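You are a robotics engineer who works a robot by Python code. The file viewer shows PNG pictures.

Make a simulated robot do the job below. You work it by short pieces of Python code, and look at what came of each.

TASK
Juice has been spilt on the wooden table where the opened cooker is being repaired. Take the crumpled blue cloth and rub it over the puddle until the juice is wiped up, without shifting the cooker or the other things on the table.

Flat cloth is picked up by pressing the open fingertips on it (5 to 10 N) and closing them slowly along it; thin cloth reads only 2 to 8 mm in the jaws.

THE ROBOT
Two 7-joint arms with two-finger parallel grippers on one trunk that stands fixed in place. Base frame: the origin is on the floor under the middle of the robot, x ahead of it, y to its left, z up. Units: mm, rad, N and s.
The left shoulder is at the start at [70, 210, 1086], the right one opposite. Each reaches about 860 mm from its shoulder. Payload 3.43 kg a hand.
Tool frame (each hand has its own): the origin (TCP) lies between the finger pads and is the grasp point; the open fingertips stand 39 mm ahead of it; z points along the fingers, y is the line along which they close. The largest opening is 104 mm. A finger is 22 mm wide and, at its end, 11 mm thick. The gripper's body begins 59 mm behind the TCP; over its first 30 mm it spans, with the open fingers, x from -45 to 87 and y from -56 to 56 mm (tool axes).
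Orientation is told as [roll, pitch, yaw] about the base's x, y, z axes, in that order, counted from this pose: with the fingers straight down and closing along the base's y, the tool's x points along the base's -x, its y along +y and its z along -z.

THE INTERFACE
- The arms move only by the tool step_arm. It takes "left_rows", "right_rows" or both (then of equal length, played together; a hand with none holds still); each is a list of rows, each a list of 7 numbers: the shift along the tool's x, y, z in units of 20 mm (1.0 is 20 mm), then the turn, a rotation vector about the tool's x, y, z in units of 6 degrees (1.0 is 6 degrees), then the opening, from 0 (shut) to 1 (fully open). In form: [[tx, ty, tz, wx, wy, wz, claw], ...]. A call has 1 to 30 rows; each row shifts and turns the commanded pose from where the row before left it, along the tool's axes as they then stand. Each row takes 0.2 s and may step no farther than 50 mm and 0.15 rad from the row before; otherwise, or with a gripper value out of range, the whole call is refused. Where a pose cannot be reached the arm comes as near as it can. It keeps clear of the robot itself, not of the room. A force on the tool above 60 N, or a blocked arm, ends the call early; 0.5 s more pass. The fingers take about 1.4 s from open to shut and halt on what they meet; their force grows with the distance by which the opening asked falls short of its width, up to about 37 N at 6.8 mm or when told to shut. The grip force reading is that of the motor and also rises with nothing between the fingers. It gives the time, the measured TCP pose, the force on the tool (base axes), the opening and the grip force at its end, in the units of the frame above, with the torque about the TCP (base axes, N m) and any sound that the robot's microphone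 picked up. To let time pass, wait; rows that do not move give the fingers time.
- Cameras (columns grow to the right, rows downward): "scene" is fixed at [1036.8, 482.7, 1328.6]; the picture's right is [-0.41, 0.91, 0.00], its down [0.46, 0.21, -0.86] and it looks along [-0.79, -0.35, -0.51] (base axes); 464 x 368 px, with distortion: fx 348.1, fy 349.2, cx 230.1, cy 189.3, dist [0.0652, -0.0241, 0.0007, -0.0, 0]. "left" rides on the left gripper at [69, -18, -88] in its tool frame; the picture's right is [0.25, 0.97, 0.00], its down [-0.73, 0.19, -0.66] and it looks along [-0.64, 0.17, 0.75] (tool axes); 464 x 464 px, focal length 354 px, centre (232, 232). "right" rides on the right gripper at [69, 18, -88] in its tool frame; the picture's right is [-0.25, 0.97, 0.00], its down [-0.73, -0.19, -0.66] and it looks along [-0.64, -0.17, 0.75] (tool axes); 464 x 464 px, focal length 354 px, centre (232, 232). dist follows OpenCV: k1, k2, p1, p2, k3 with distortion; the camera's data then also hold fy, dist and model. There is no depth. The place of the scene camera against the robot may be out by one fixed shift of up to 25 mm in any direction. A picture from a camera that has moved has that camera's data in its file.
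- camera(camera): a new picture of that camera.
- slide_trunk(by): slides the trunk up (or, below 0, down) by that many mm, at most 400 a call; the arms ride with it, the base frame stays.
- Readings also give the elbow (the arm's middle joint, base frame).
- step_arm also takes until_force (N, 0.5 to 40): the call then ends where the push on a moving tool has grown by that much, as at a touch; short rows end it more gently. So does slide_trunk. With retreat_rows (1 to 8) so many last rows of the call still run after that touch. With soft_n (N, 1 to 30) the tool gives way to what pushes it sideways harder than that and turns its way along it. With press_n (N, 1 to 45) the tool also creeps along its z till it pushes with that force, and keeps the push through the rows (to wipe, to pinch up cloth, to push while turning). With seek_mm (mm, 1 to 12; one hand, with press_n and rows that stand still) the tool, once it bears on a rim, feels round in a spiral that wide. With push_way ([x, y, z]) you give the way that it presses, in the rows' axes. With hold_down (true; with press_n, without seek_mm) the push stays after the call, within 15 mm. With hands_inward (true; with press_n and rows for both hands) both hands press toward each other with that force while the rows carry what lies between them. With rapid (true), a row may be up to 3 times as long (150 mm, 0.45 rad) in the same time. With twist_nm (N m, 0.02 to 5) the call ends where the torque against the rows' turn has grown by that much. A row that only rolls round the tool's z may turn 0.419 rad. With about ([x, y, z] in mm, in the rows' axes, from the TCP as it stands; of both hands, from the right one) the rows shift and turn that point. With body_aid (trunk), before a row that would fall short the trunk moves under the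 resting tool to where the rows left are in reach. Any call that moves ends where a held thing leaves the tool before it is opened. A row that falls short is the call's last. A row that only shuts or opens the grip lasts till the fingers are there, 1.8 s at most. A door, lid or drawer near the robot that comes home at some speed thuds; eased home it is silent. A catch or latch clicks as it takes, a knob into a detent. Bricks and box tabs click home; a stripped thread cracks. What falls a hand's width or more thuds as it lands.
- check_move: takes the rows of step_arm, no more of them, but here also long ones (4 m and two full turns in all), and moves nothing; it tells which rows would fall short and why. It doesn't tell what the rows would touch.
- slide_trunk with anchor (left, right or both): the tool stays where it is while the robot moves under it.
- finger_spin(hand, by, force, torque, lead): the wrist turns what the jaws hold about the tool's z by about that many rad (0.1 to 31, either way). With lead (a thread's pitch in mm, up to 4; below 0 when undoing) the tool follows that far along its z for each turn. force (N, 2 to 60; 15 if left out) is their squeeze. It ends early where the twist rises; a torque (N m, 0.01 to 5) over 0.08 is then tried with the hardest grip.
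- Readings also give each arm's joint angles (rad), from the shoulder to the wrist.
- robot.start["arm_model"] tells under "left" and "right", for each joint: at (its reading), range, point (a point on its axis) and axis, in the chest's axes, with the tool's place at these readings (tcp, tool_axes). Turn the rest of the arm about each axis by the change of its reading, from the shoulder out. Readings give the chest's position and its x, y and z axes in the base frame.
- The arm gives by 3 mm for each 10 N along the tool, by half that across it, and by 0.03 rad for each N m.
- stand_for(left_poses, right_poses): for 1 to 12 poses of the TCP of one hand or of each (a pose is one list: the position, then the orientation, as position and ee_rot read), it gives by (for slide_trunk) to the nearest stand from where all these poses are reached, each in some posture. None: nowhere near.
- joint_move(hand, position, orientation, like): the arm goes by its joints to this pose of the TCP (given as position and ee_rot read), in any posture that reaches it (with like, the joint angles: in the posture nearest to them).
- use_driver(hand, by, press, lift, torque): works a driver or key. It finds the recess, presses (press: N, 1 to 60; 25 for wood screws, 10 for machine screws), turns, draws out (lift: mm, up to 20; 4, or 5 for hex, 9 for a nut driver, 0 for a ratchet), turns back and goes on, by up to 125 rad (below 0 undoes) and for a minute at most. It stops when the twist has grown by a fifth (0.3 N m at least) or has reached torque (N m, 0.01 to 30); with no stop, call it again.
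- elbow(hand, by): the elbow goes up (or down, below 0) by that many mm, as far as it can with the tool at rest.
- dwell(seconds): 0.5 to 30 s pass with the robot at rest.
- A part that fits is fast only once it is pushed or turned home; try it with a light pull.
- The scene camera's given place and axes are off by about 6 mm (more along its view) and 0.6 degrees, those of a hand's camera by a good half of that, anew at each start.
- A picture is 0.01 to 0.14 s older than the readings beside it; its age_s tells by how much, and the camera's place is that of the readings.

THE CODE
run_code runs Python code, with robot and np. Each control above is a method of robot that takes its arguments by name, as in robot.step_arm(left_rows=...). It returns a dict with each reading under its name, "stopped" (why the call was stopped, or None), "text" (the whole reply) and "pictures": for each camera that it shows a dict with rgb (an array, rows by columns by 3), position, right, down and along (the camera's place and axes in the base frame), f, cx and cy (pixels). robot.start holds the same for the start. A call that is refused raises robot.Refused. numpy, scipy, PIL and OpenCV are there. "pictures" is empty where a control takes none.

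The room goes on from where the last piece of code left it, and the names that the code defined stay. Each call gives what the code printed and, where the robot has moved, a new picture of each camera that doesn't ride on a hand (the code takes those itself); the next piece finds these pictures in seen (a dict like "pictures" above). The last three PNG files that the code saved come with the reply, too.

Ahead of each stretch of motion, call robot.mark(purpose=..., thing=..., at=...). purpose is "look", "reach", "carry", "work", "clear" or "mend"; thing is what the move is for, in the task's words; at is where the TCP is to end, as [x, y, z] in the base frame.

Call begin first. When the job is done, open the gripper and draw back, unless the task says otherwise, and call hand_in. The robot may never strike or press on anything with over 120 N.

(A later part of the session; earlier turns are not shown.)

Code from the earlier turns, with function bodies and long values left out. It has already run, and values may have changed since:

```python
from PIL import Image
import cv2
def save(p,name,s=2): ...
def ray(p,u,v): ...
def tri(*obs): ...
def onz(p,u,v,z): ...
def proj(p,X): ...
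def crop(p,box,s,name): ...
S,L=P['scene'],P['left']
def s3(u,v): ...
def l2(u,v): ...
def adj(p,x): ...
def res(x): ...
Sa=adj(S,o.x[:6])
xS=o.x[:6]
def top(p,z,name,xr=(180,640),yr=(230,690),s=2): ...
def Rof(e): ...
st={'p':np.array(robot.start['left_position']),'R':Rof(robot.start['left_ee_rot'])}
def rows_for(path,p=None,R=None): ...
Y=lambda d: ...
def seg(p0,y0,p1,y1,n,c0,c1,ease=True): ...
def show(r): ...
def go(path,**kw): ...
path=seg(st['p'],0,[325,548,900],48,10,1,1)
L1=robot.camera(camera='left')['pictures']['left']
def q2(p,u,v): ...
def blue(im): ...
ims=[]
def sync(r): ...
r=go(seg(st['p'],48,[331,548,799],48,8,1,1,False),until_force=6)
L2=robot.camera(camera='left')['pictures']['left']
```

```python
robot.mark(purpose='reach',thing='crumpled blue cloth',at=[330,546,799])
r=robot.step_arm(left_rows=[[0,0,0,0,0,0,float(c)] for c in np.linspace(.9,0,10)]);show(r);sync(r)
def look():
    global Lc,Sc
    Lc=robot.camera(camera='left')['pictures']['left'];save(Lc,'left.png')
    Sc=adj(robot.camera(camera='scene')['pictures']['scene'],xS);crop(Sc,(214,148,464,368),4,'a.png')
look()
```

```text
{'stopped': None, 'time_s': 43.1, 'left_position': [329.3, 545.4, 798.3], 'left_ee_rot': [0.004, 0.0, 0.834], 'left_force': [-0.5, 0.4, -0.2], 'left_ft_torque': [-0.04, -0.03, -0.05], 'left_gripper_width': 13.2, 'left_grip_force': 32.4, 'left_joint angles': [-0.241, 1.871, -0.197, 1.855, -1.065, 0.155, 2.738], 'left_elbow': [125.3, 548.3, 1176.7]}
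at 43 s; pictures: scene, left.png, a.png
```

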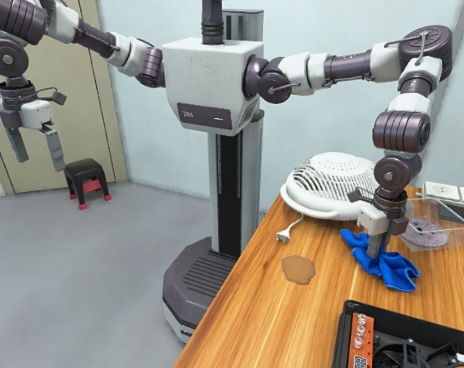

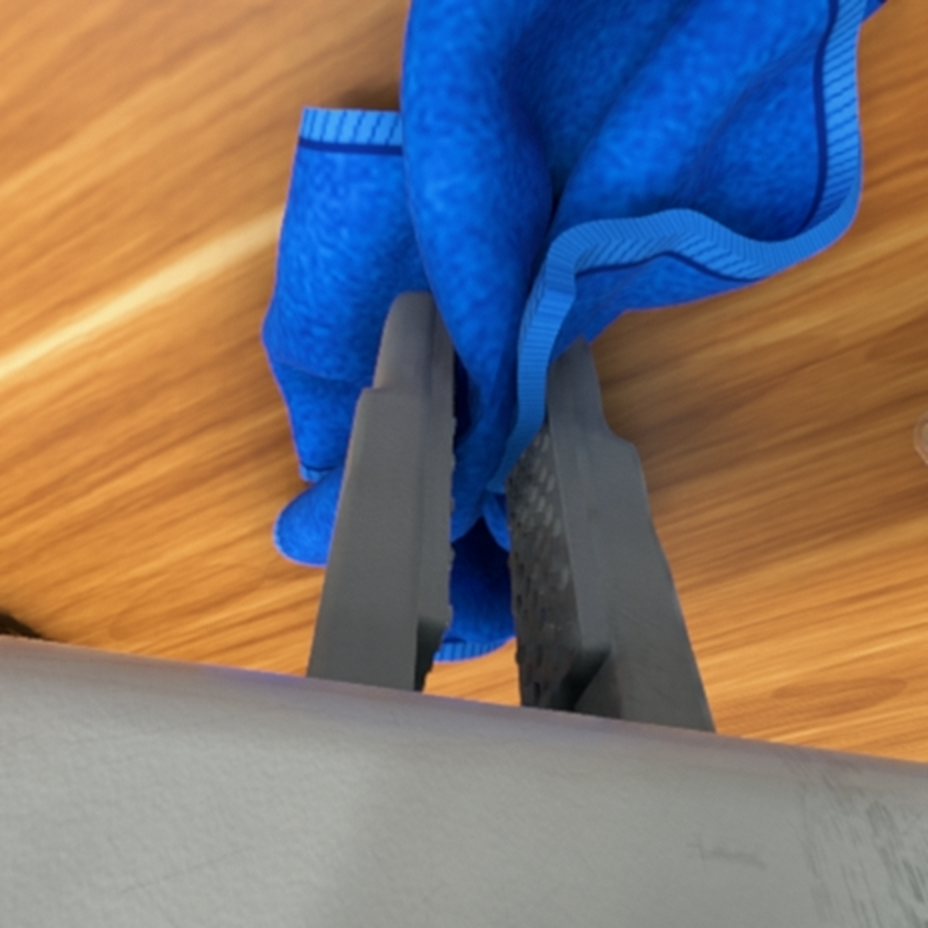

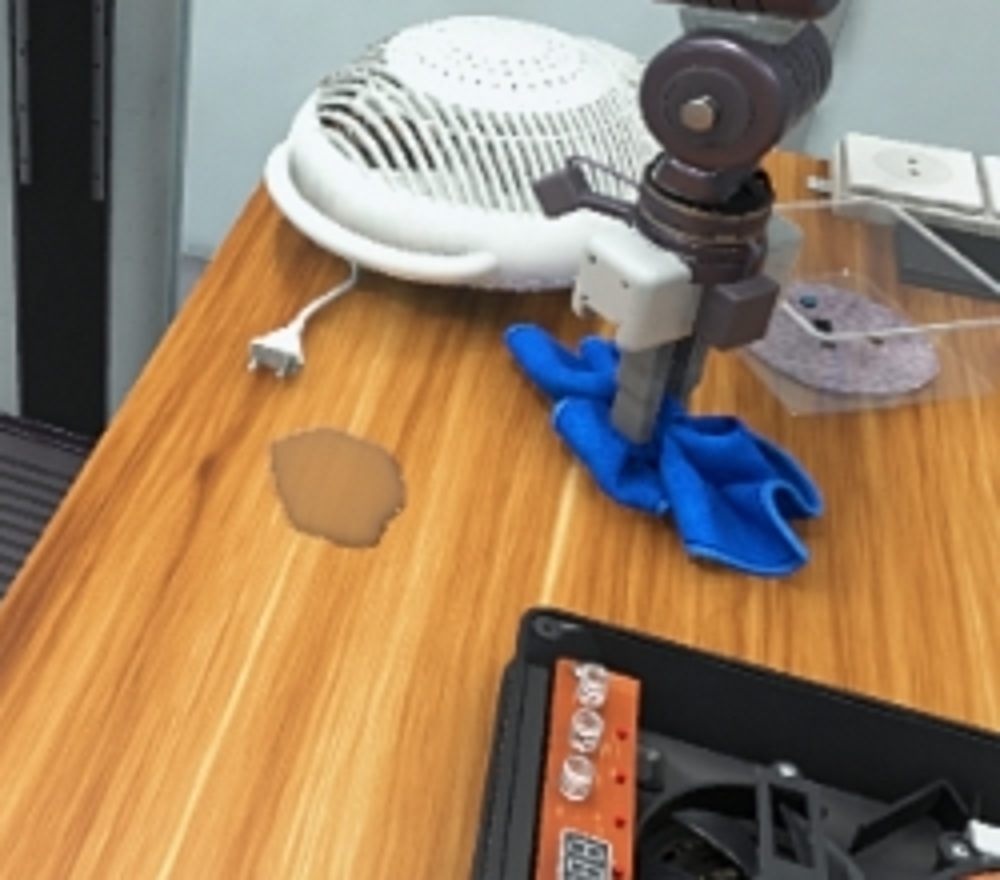

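```python
def bez(Ps,y0,y1,n,c,ya=0.,yb=1.):
    Ps=np.array(Ps,float);out=[]
    for i in range(1,n+1):
        t=i/n;s=(1-np.cos(np.pi*t))/2
        q=(1-s)**3*Ps[0]+3*(1-s)**2*s*Ps[1]+3*(1-s)*s*s*Ps[2]+s**3*Ps[3]
        u=np.clip((t-ya)/(yb-ya),0,1);u=.5*u+.5*(1-np.cos(np.pi*u))/2
        out.append((q,Y(y0+(y1-y0)*u),c))
    return out
path=bez([st['p'],[378,555,870],[418,490,905],[424,394,875]],48,-42,20,0,.25,1)
print(robot.check_move(left_rows=rows_for(path))['text'])
robot.mark(purpose='carry',thing='crumpled blue cloth',at=[424,394,875])
r=go(path);look()
```

```text
every row is in reach
{'stopped': None, 'time_s': 47.4, 'left_position': [422.7, 393.9, 875.7], 'left_ee_rot': [-0.001, 0.002, -0.728], 'left_force': [-0.4, 0.5, -0.5], 'left_ft_torque': [-0.03, 0.03, 0.17], 'left_gripper_width': 12.2, 'left_grip_force': 28.6, 'left_joint angles': [-0.593, 2.334, 0.227, 2.028, -0.852, 0.337, 1.751], 'left_elbow': [232.9, 461.3, 1278.2]}
at 48 s; pictures: scene, left.png, a.png
```

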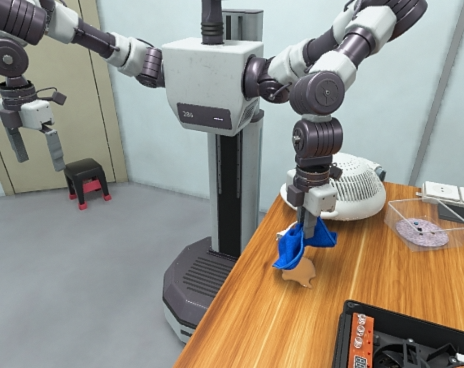

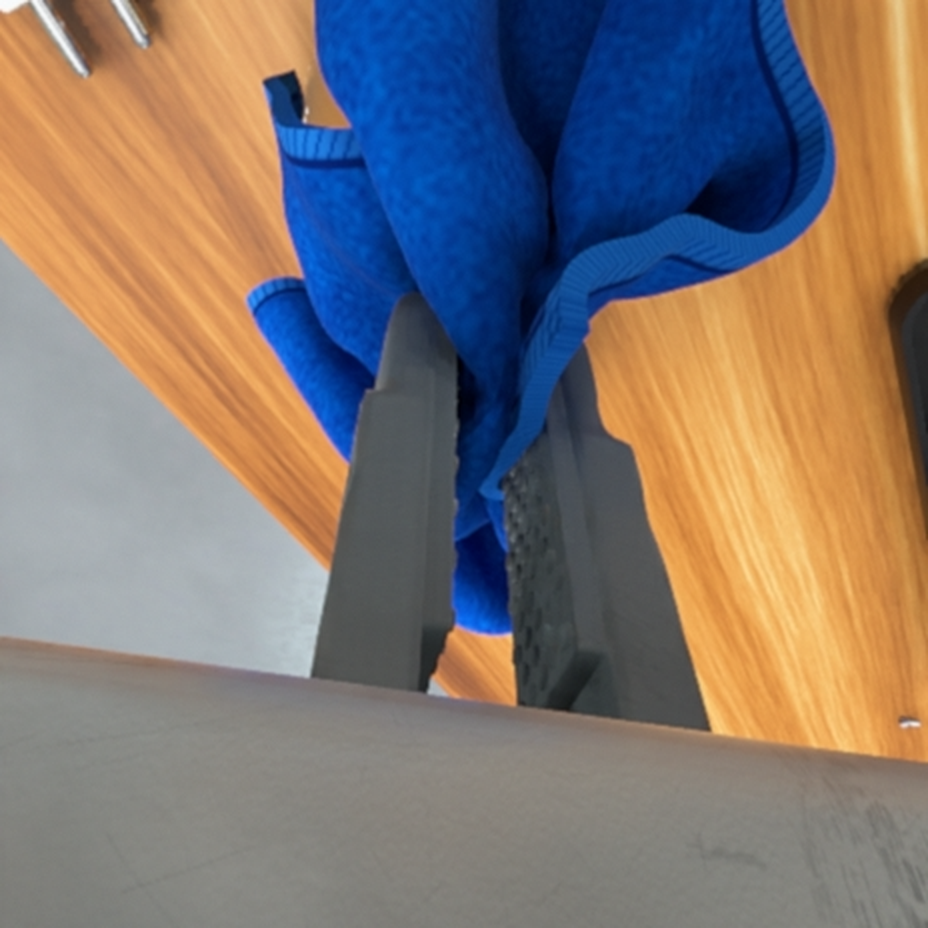

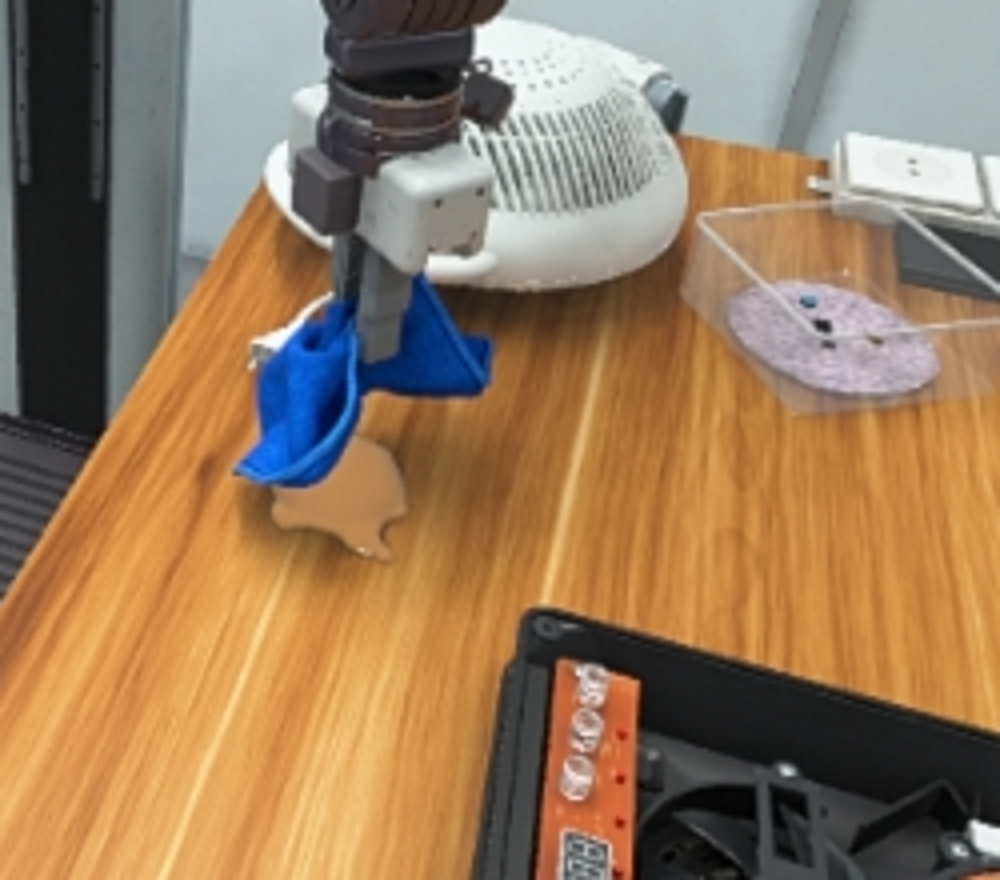

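```python
top(Sc,752,'b.png');crop(Sc,(254,200,364,310),9,'a.png')
print(onz(*q2(Lc,85,75),760),onz(*q2(Lc,145,45),760))
for z in (760,790,820):print(z,onz(*q2(Lc,266,80),z),onz(*q2(Lc,248,300),z))
print(onz(*q2(Lc,905,722),756))
```

```text
[353.6 317.5 760. ] [355.5 336.1 760. ]
760 [375.6 358.3 760. ] [423.6 314.6 760. ]
790 [373.1 368.1 790. ] [414.1 330.8 790. ]
820 [370.6 377.8 820. ] [404.5 347.  820. ]
[804.8 478.1 756. ]
at 48 s; pictures: b.png, a.png
```

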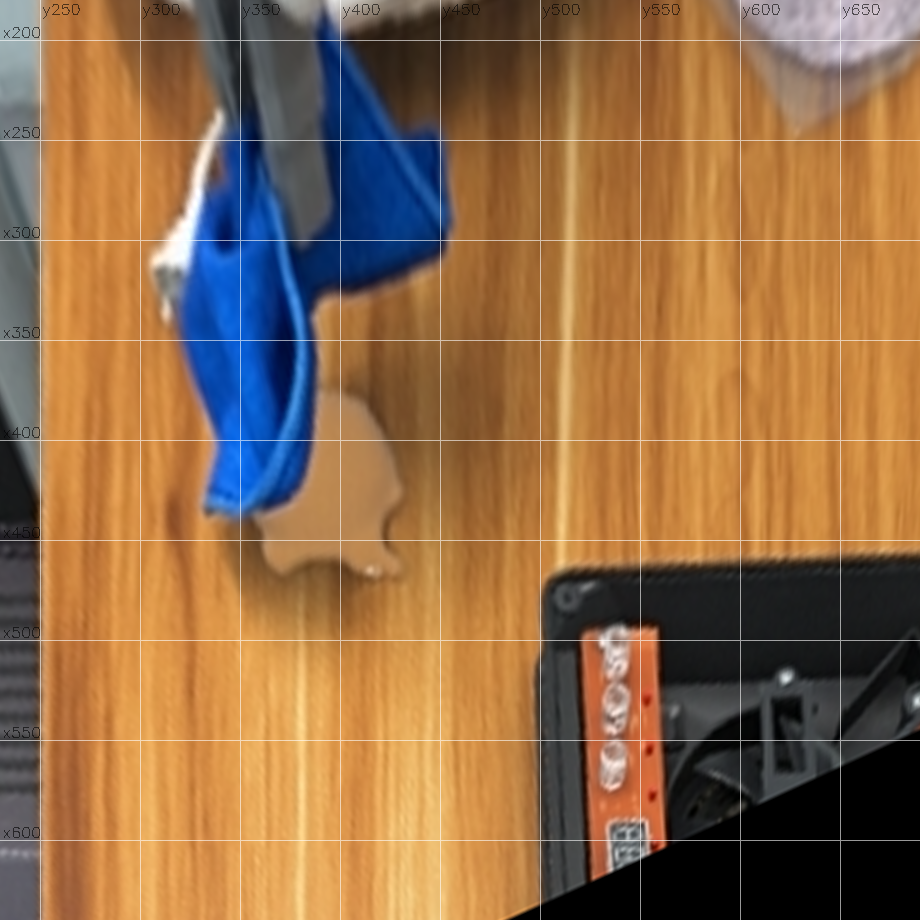

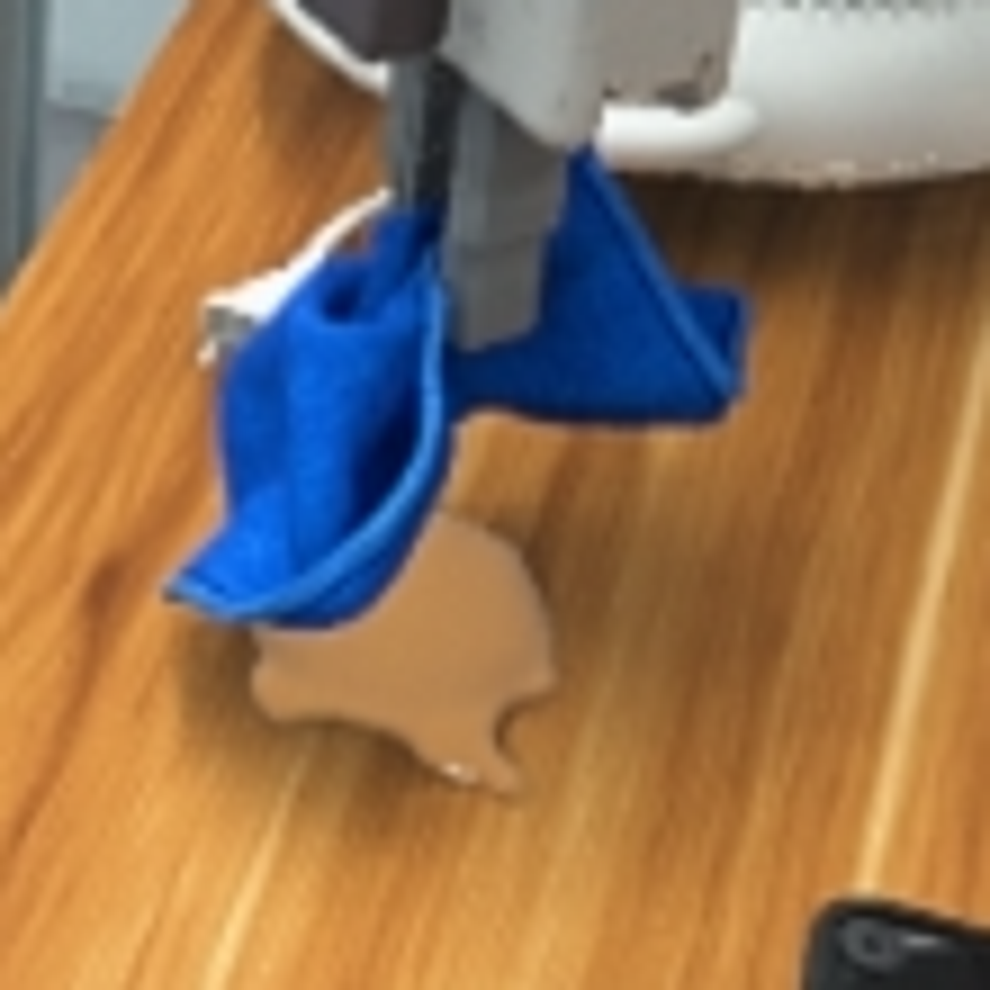

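```python
sync(r)
robot.mark(purpose='work',thing='crumpled blue cloth on the puddle',at=[423,394,797])
r=go(seg(st['p'],-42,[423,394,820],-42,4,0,0))
r=go(seg(st['p'],-42,[423,394,790],-42,8,0,0,False),until_force=5);sync(r)
look()
```

```text
{'stopped': None, 'time_s': 49.0, 'left_position': [423.4, 394.0, 820.8], 'left_ee_rot': [0.002, -0.003, -0.731], 'left_force': [0.0, 0.5, -0.4], 'left_ft_torque': [-0.03, 0.01, 0.16], 'left_gripper_width': 12.2, 'left_grip_force': 28.7, 'left_joint angles': [-0.75, 2.309, 0.237, 2.012, -0.775, 0.211, 1.747], 'left_elbow': [256.6, 466.7, 1246.5]}
{'stopped': None, 'time_s': 51.3, 'left_position': [423.6, 393.6, 789.4], 'left_ee_rot': [0.002, -0.003, -0.731], 'left_force': [-0.1, 0.3, 3.2], 'left_ft_torque': [-0.04, 0.01, 0.18], 'left_gripper_width': 12.2, 'left_grip_force': 29.5, 'left_joint angles': [-0.85, 2.306, 0.25, 1.986, -0.728, 0.155, 1.74], 'left_elbow': [274.4, 467.8, 1225.7]}
at 51 s; pictures: scene, left.png, a.png
```

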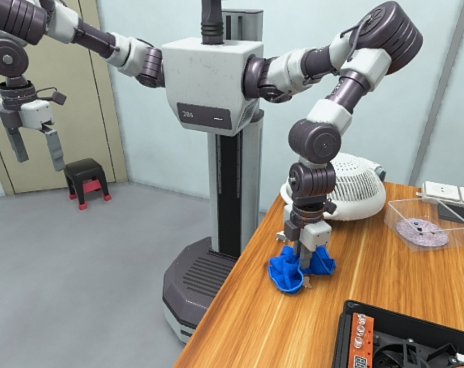

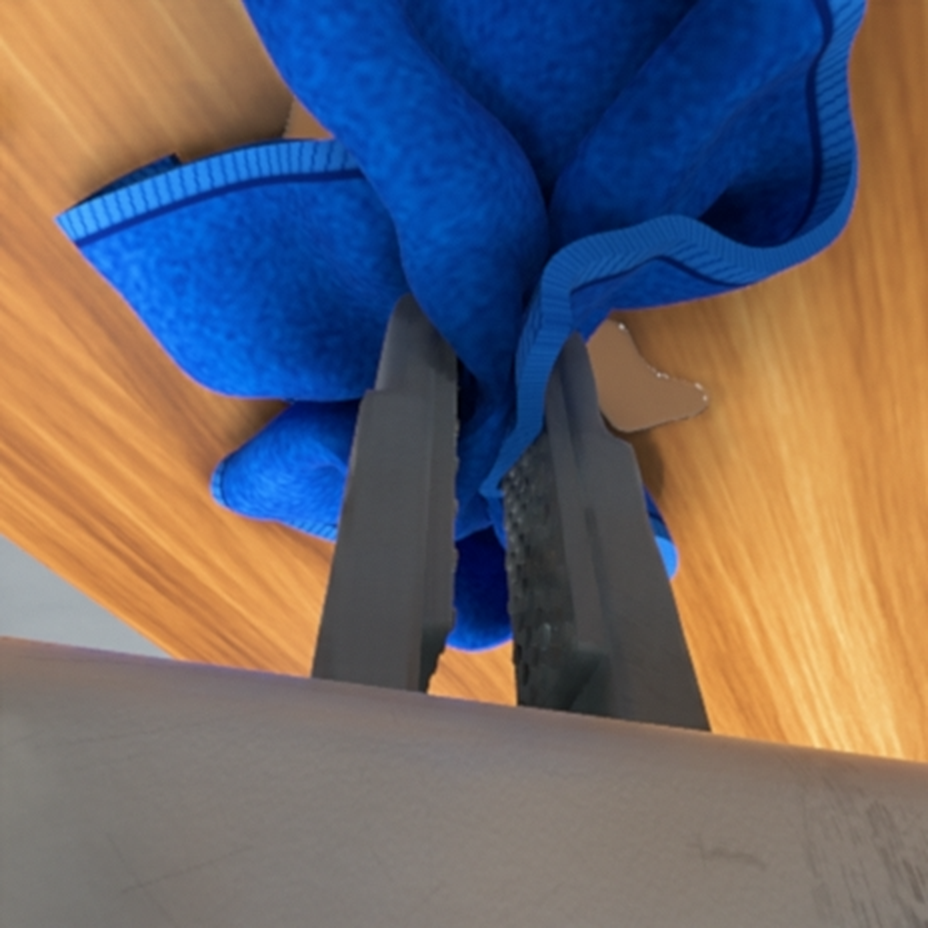

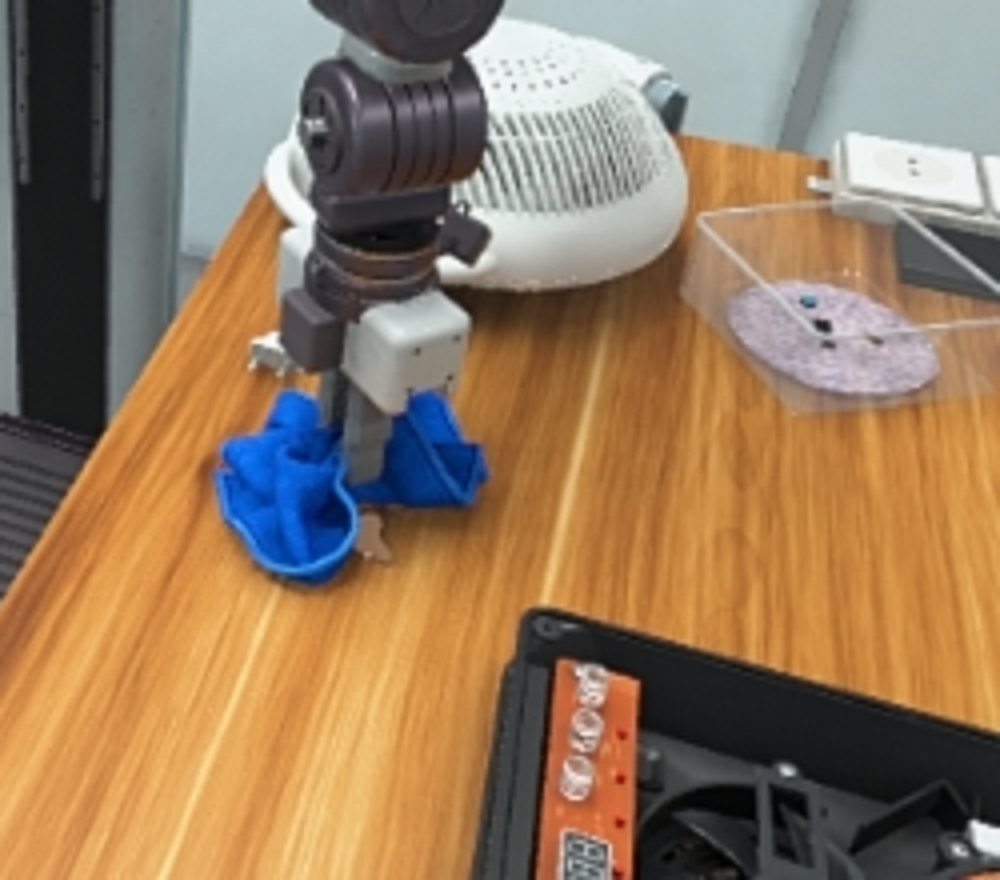

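```python
A=np.array([np.cos(np.radians(-42)),np.sin(np.radians(-42)),0]);B=np.array([-A[1],A[0],0]);C=np.array([423.,394,0])
ab=lambda X:(round(float((X-C)@A)),round(float((X-C)@B)))
for z in (752,765,778):print(z,[ab(onz(*q2(Lc,*uv),z)) for uv in[(58,216),(212,485),(708,400),(290,100),(675,560)]])
print('plug',ab(np.array([355.5,336,0])),ab(np.array([353.6,317.5,0])),ab(np.array([338,346,0])))
t0=top(L,752,'t.png')
for xy in [(375,378),(380,410),(400,424),(425,430),(462,421),(465,382),(435,360),(405,347),(385,360)]:print(ab(np.array([*xy,0.])),end=' ')
import os;os.remove('t.png')
```

```text
752 [(0, -75), (61, -47), (8, 57), (-30, -37), (58, 74)]
765 [(-7, -69), (47, -44), (0, 49), (-34, -35), (45, 64)]
778 [(-14, -63), (34, -41), (-8, 42), (-38, -33), (32, 55)]
plug (-11, -88) (0, -103) (-31, -93)
(-25, -44) (-43, -17) (-37, 7) (-23, 28) (11, 46) (39, 19) (32, -17) (18, -47) (-5, -51)
at 51 s; pictures: none, as the robot has not moved
```

```python
def wipe(pts,press=6):
    z=st['p'][2];R=st['R'];p=st['p'].copy();rows=[]
    for a,b in pts:
        q=C+A*a+B*b;q[2]=z;d=Y(-42).T@(q-p)/20;rows.append([float(d[0]),float(d[1]),0,0,0,0,0]);p=q
    robot.mark(purpose='work',thing='puddle of juice',at=[float(v) for v in p.round()])
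    r=robot.step_arm(left_rows=rows,press_n=press);show(r);sync(r);return r
pts=[]
for i in range(1,31):
    t=i/30
    pts.append((36*np.sin(2*np.pi*2.5*t), np.interp(t,[0,.08,.35,1],[0,-5,-5,48])))
r=wipe(pts);print(r['text'][:400]);look()
```

```text
{'stopped': None, 'time_s': 57.8, 'left_position': [455.1, 429.3, 785.0], 'left_ee_rot': [0.004, -0.007, -0.735], 'left_force': [1.2, -1.7, 4.6], 'left_ft_torque': [-0.06, -0.01, 0.12], 'left_gripper_width': 12.2, 'left_grip_force': 28.5, 'left_joint angles': [-0.908, 2.307, 0.25, 1.796, -0.71, 0.255, 1.62], 'left_elbow': [280.5, 467.3, 1212.9]}
time_s: 57.8
left_position: [455.1, 429.3, 785.0]
left_ee_rot: [0.004, -0.007, -0.735]
left_force: [1.2, -1.7, 4.6]
left_ft_torque: [-0.06, -0.01, 0.12]
left_gripper_width: 12.2
left_grip_force: 28.5
left_joint angles: [-0.908, 2.307, 0.25, 1.796, -0.71, 0.255, 1.62]
left_elbow: [280.5, 467.3, 1212.9]
right_position: [540.9, -208.2, 992.4]
right_ee_rot: [0.0, 0.0, 0.001]
right_force: [0.0, 0.6, -0
at 58 s; pictures: scene, left.png, a.png
```

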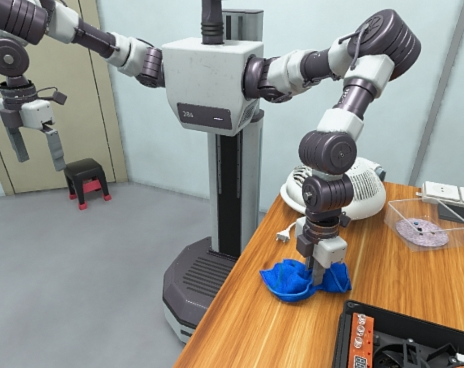

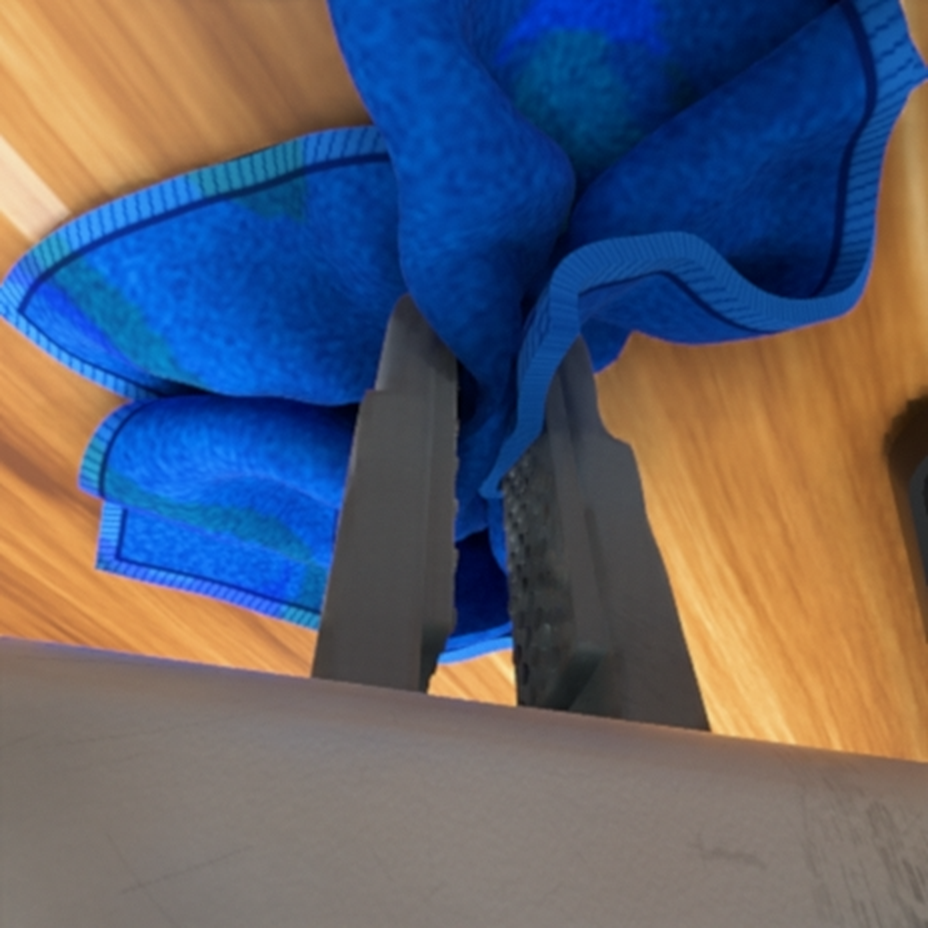

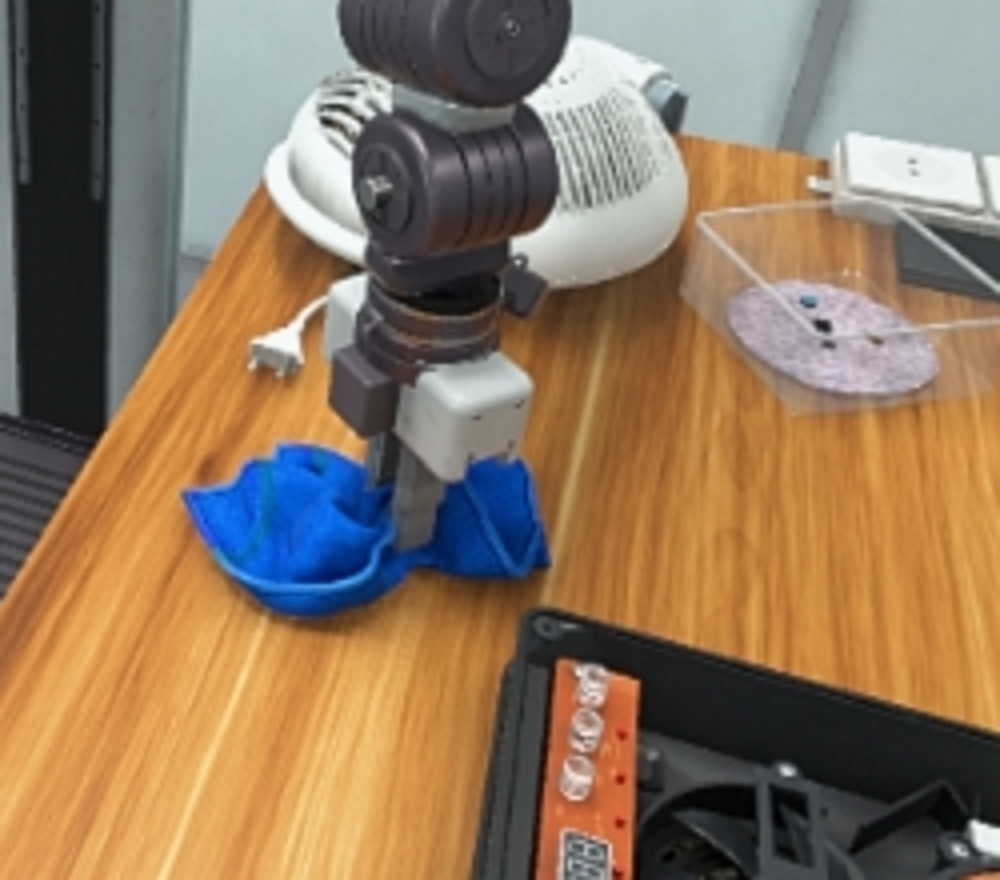

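```python
crop(Lc,(0,0,200,160),5,'b.png')
print([ (onz(*q2(Lc,*uv),750),ab(onz(*q2(Lc,*uv),750))) for uv in[(0,140),(60,215),(20,235),(0,290),(97,568),(80,480)]])
a=top(Sa,752,'a.png',(300,560),(250,510),3);b=top(Sc,752,'a.png',(300,560),(250,510),3)
Image.fromarray(np.hstack([a,b])).save('a.png')
```

```text
[(array([389.4, 376.5, 750. ]), (-13, -35)), (array([402.9, 375.3, 750. ]), (-2, -27)), (array([402.2, 366. , 750. ]), (3, -35)), (array([407.9, 353.7, 750. ]), (16, -40)), (array([475.2, 308.2, 750. ]), (96, -29)), (array([450.2, 329. , 750. ]), (64, -30))]
at 58 s; pictures: b.png, a.png
```

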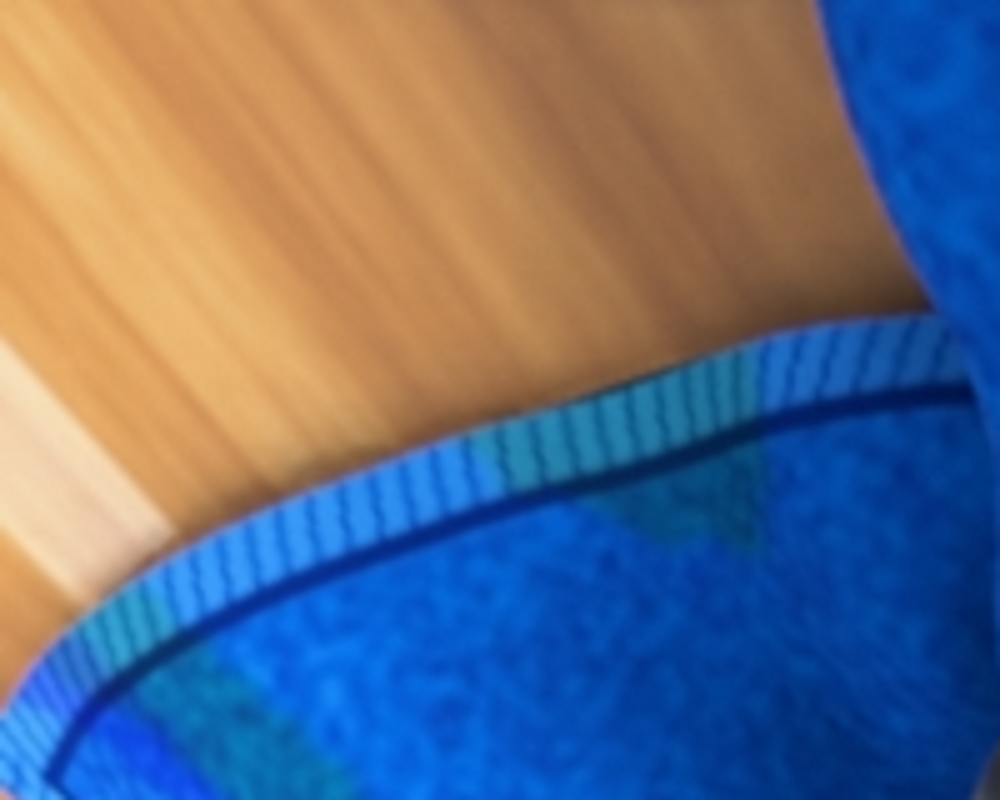

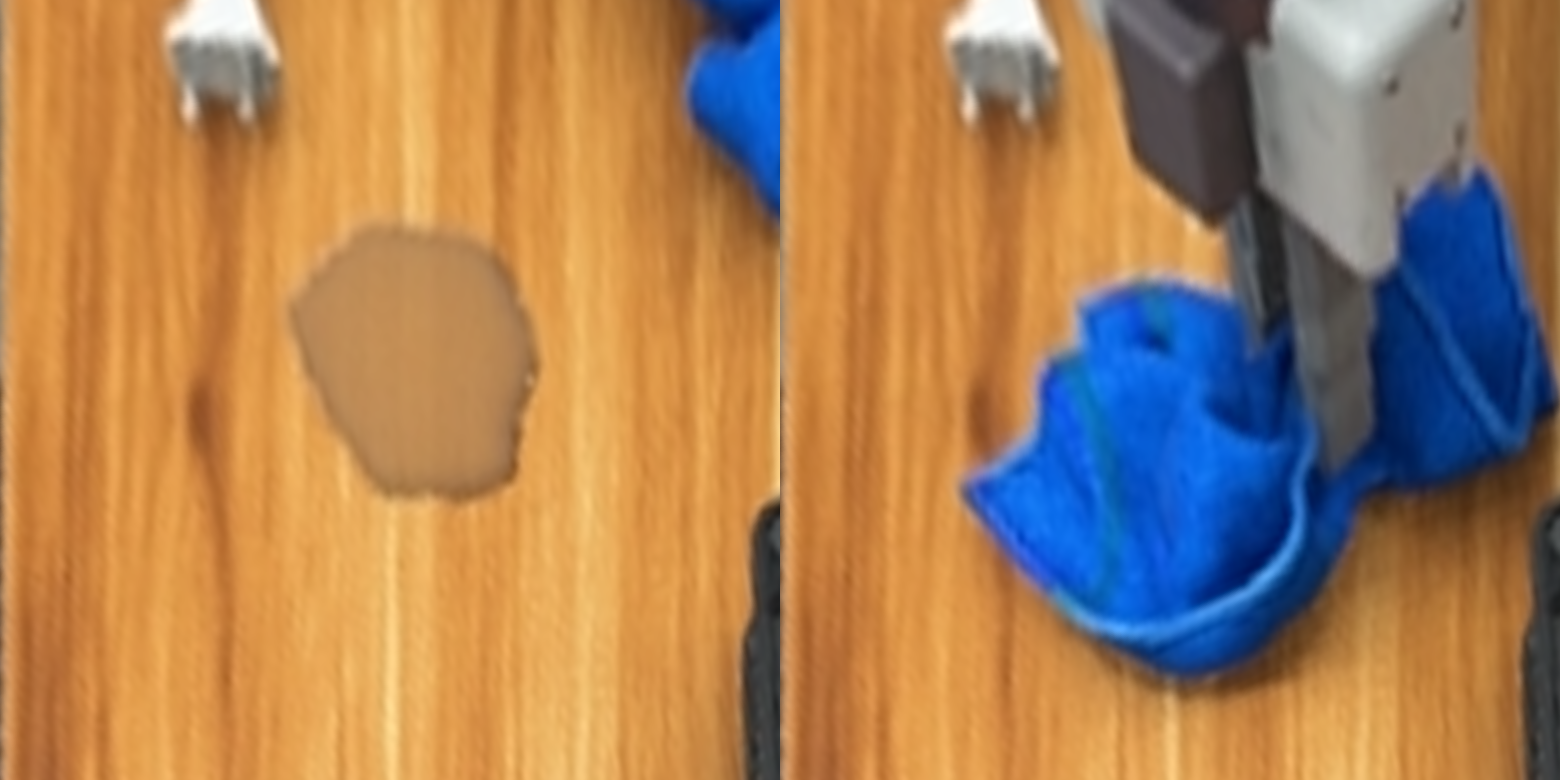

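```python
pts=[]
for i in range(1,31):
    t=i/30
    pts.append((-40*np.sin(2*np.pi*2.5*t), np.interp(t,[0,.1,.3,.8,1],[48,52,52,12,12])))
r=wipe(pts);look()
```

```text
{'stopped': None, 'time_s': 64.3, 'left_position': [429.3, 404.0, 784.6], 'left_ee_rot': [0.002, 0.004, -0.735], 'left_force': [-1.6, 2.7, 6.5], 'left_ft_torque': [0.05, -0.01, 0.13], 'left_gripper_width': 12.2, 'left_grip_force': 27.9, 'left_joint angles': [-0.881, 2.292, 0.267, 1.937, -0.742, 0.166, 1.702], 'left_elbow': [272.0, 471.0, 1215.9]}
at 64 s; pictures: scene, left.png, a.png
```

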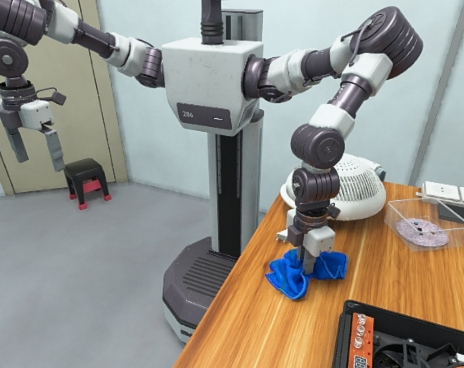

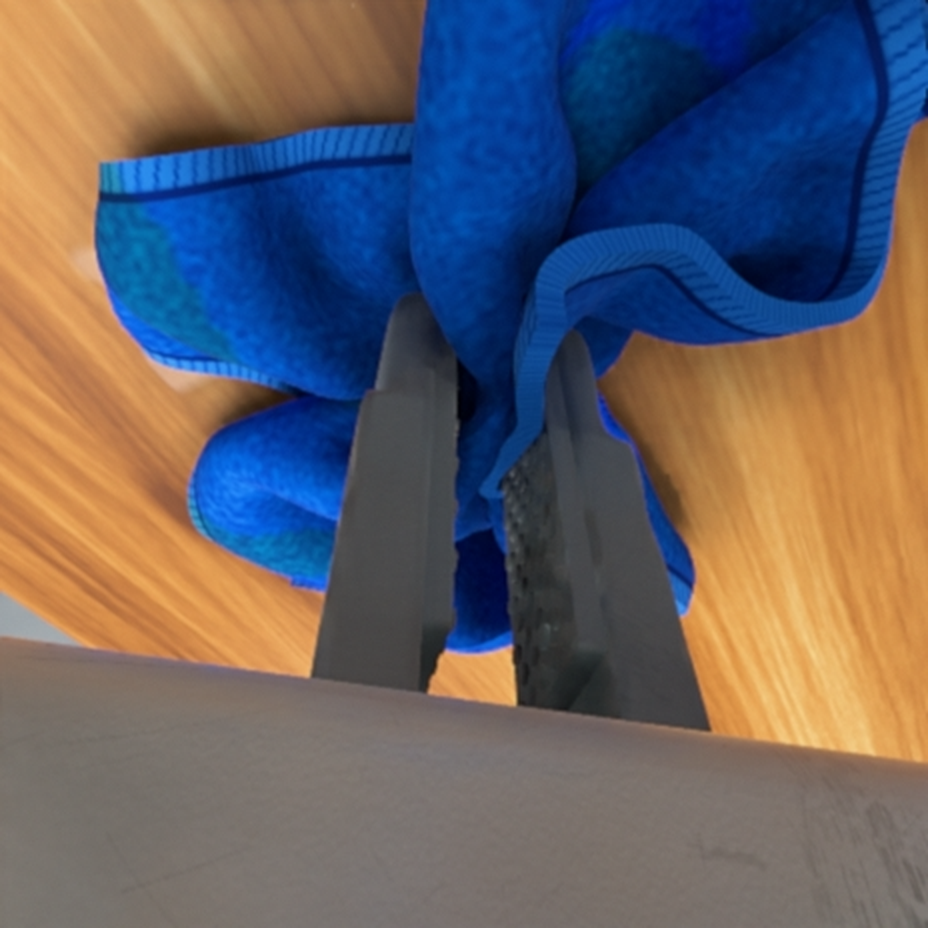

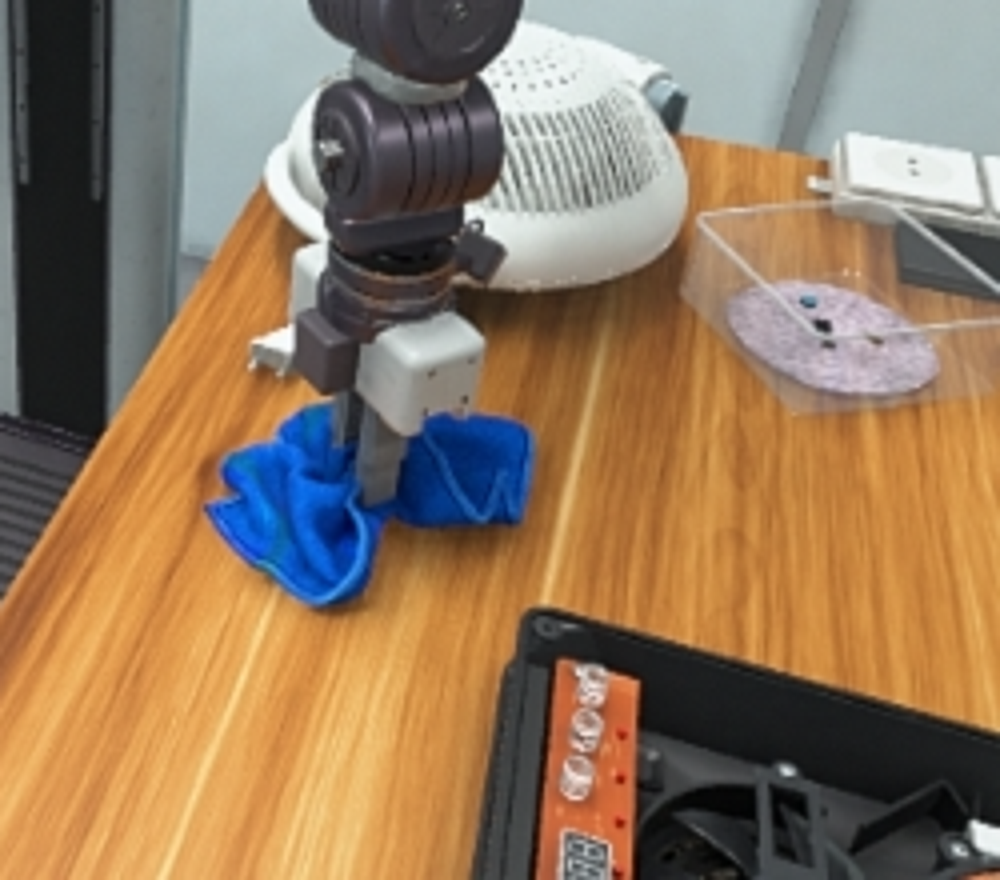

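```python
path=bez([st['p'],[429,404,850],[420,430,890],[400,485,890]],-42,-5,12,0,.3,1)
print(robot.check_move(left_rows=rows_for(path))['text'])
robot.mark(purpose='carry',thing='crumpled blue cloth',at=[400,485,890])
r=go(path);sync(r);look()
a=top(Sa,752,'b.png',(300,560),(250,510),3);b=top(Sc,752,'b.png',(300,560),(250,510),3)
c=top(L,750,'b.png',(300,560),(250,510),3);d=top(Lc,750,'b.png',(300,560),(250,510),3)
Image.fromarray(np.vstack([np.hstack([a,b]),np.hstack([c,d])])).save('b.png')
```

```text
every row is in reach
{'stopped': None, 'time_s': 67.2, 'left_position': [400.3, 485.5, 886.9], 'left_ee_rot': [-0.002, -0.006, -0.089], 'left_force': [1.1, -0.1, 0.2], 'left_ft_torque': [0.01, -0.01, -0.19], 'left_gripper_width': 12.2, 'left_grip_force': 28.2, 'left_joint angles': [-0.435, 2.147, 0.11, 1.871, -1.037, 0.379, 2.051], 'left_elbow': [176.1, 504.1, 1253.4]}
at 68 s; pictures: scene, left.png, a.png, b.png
```

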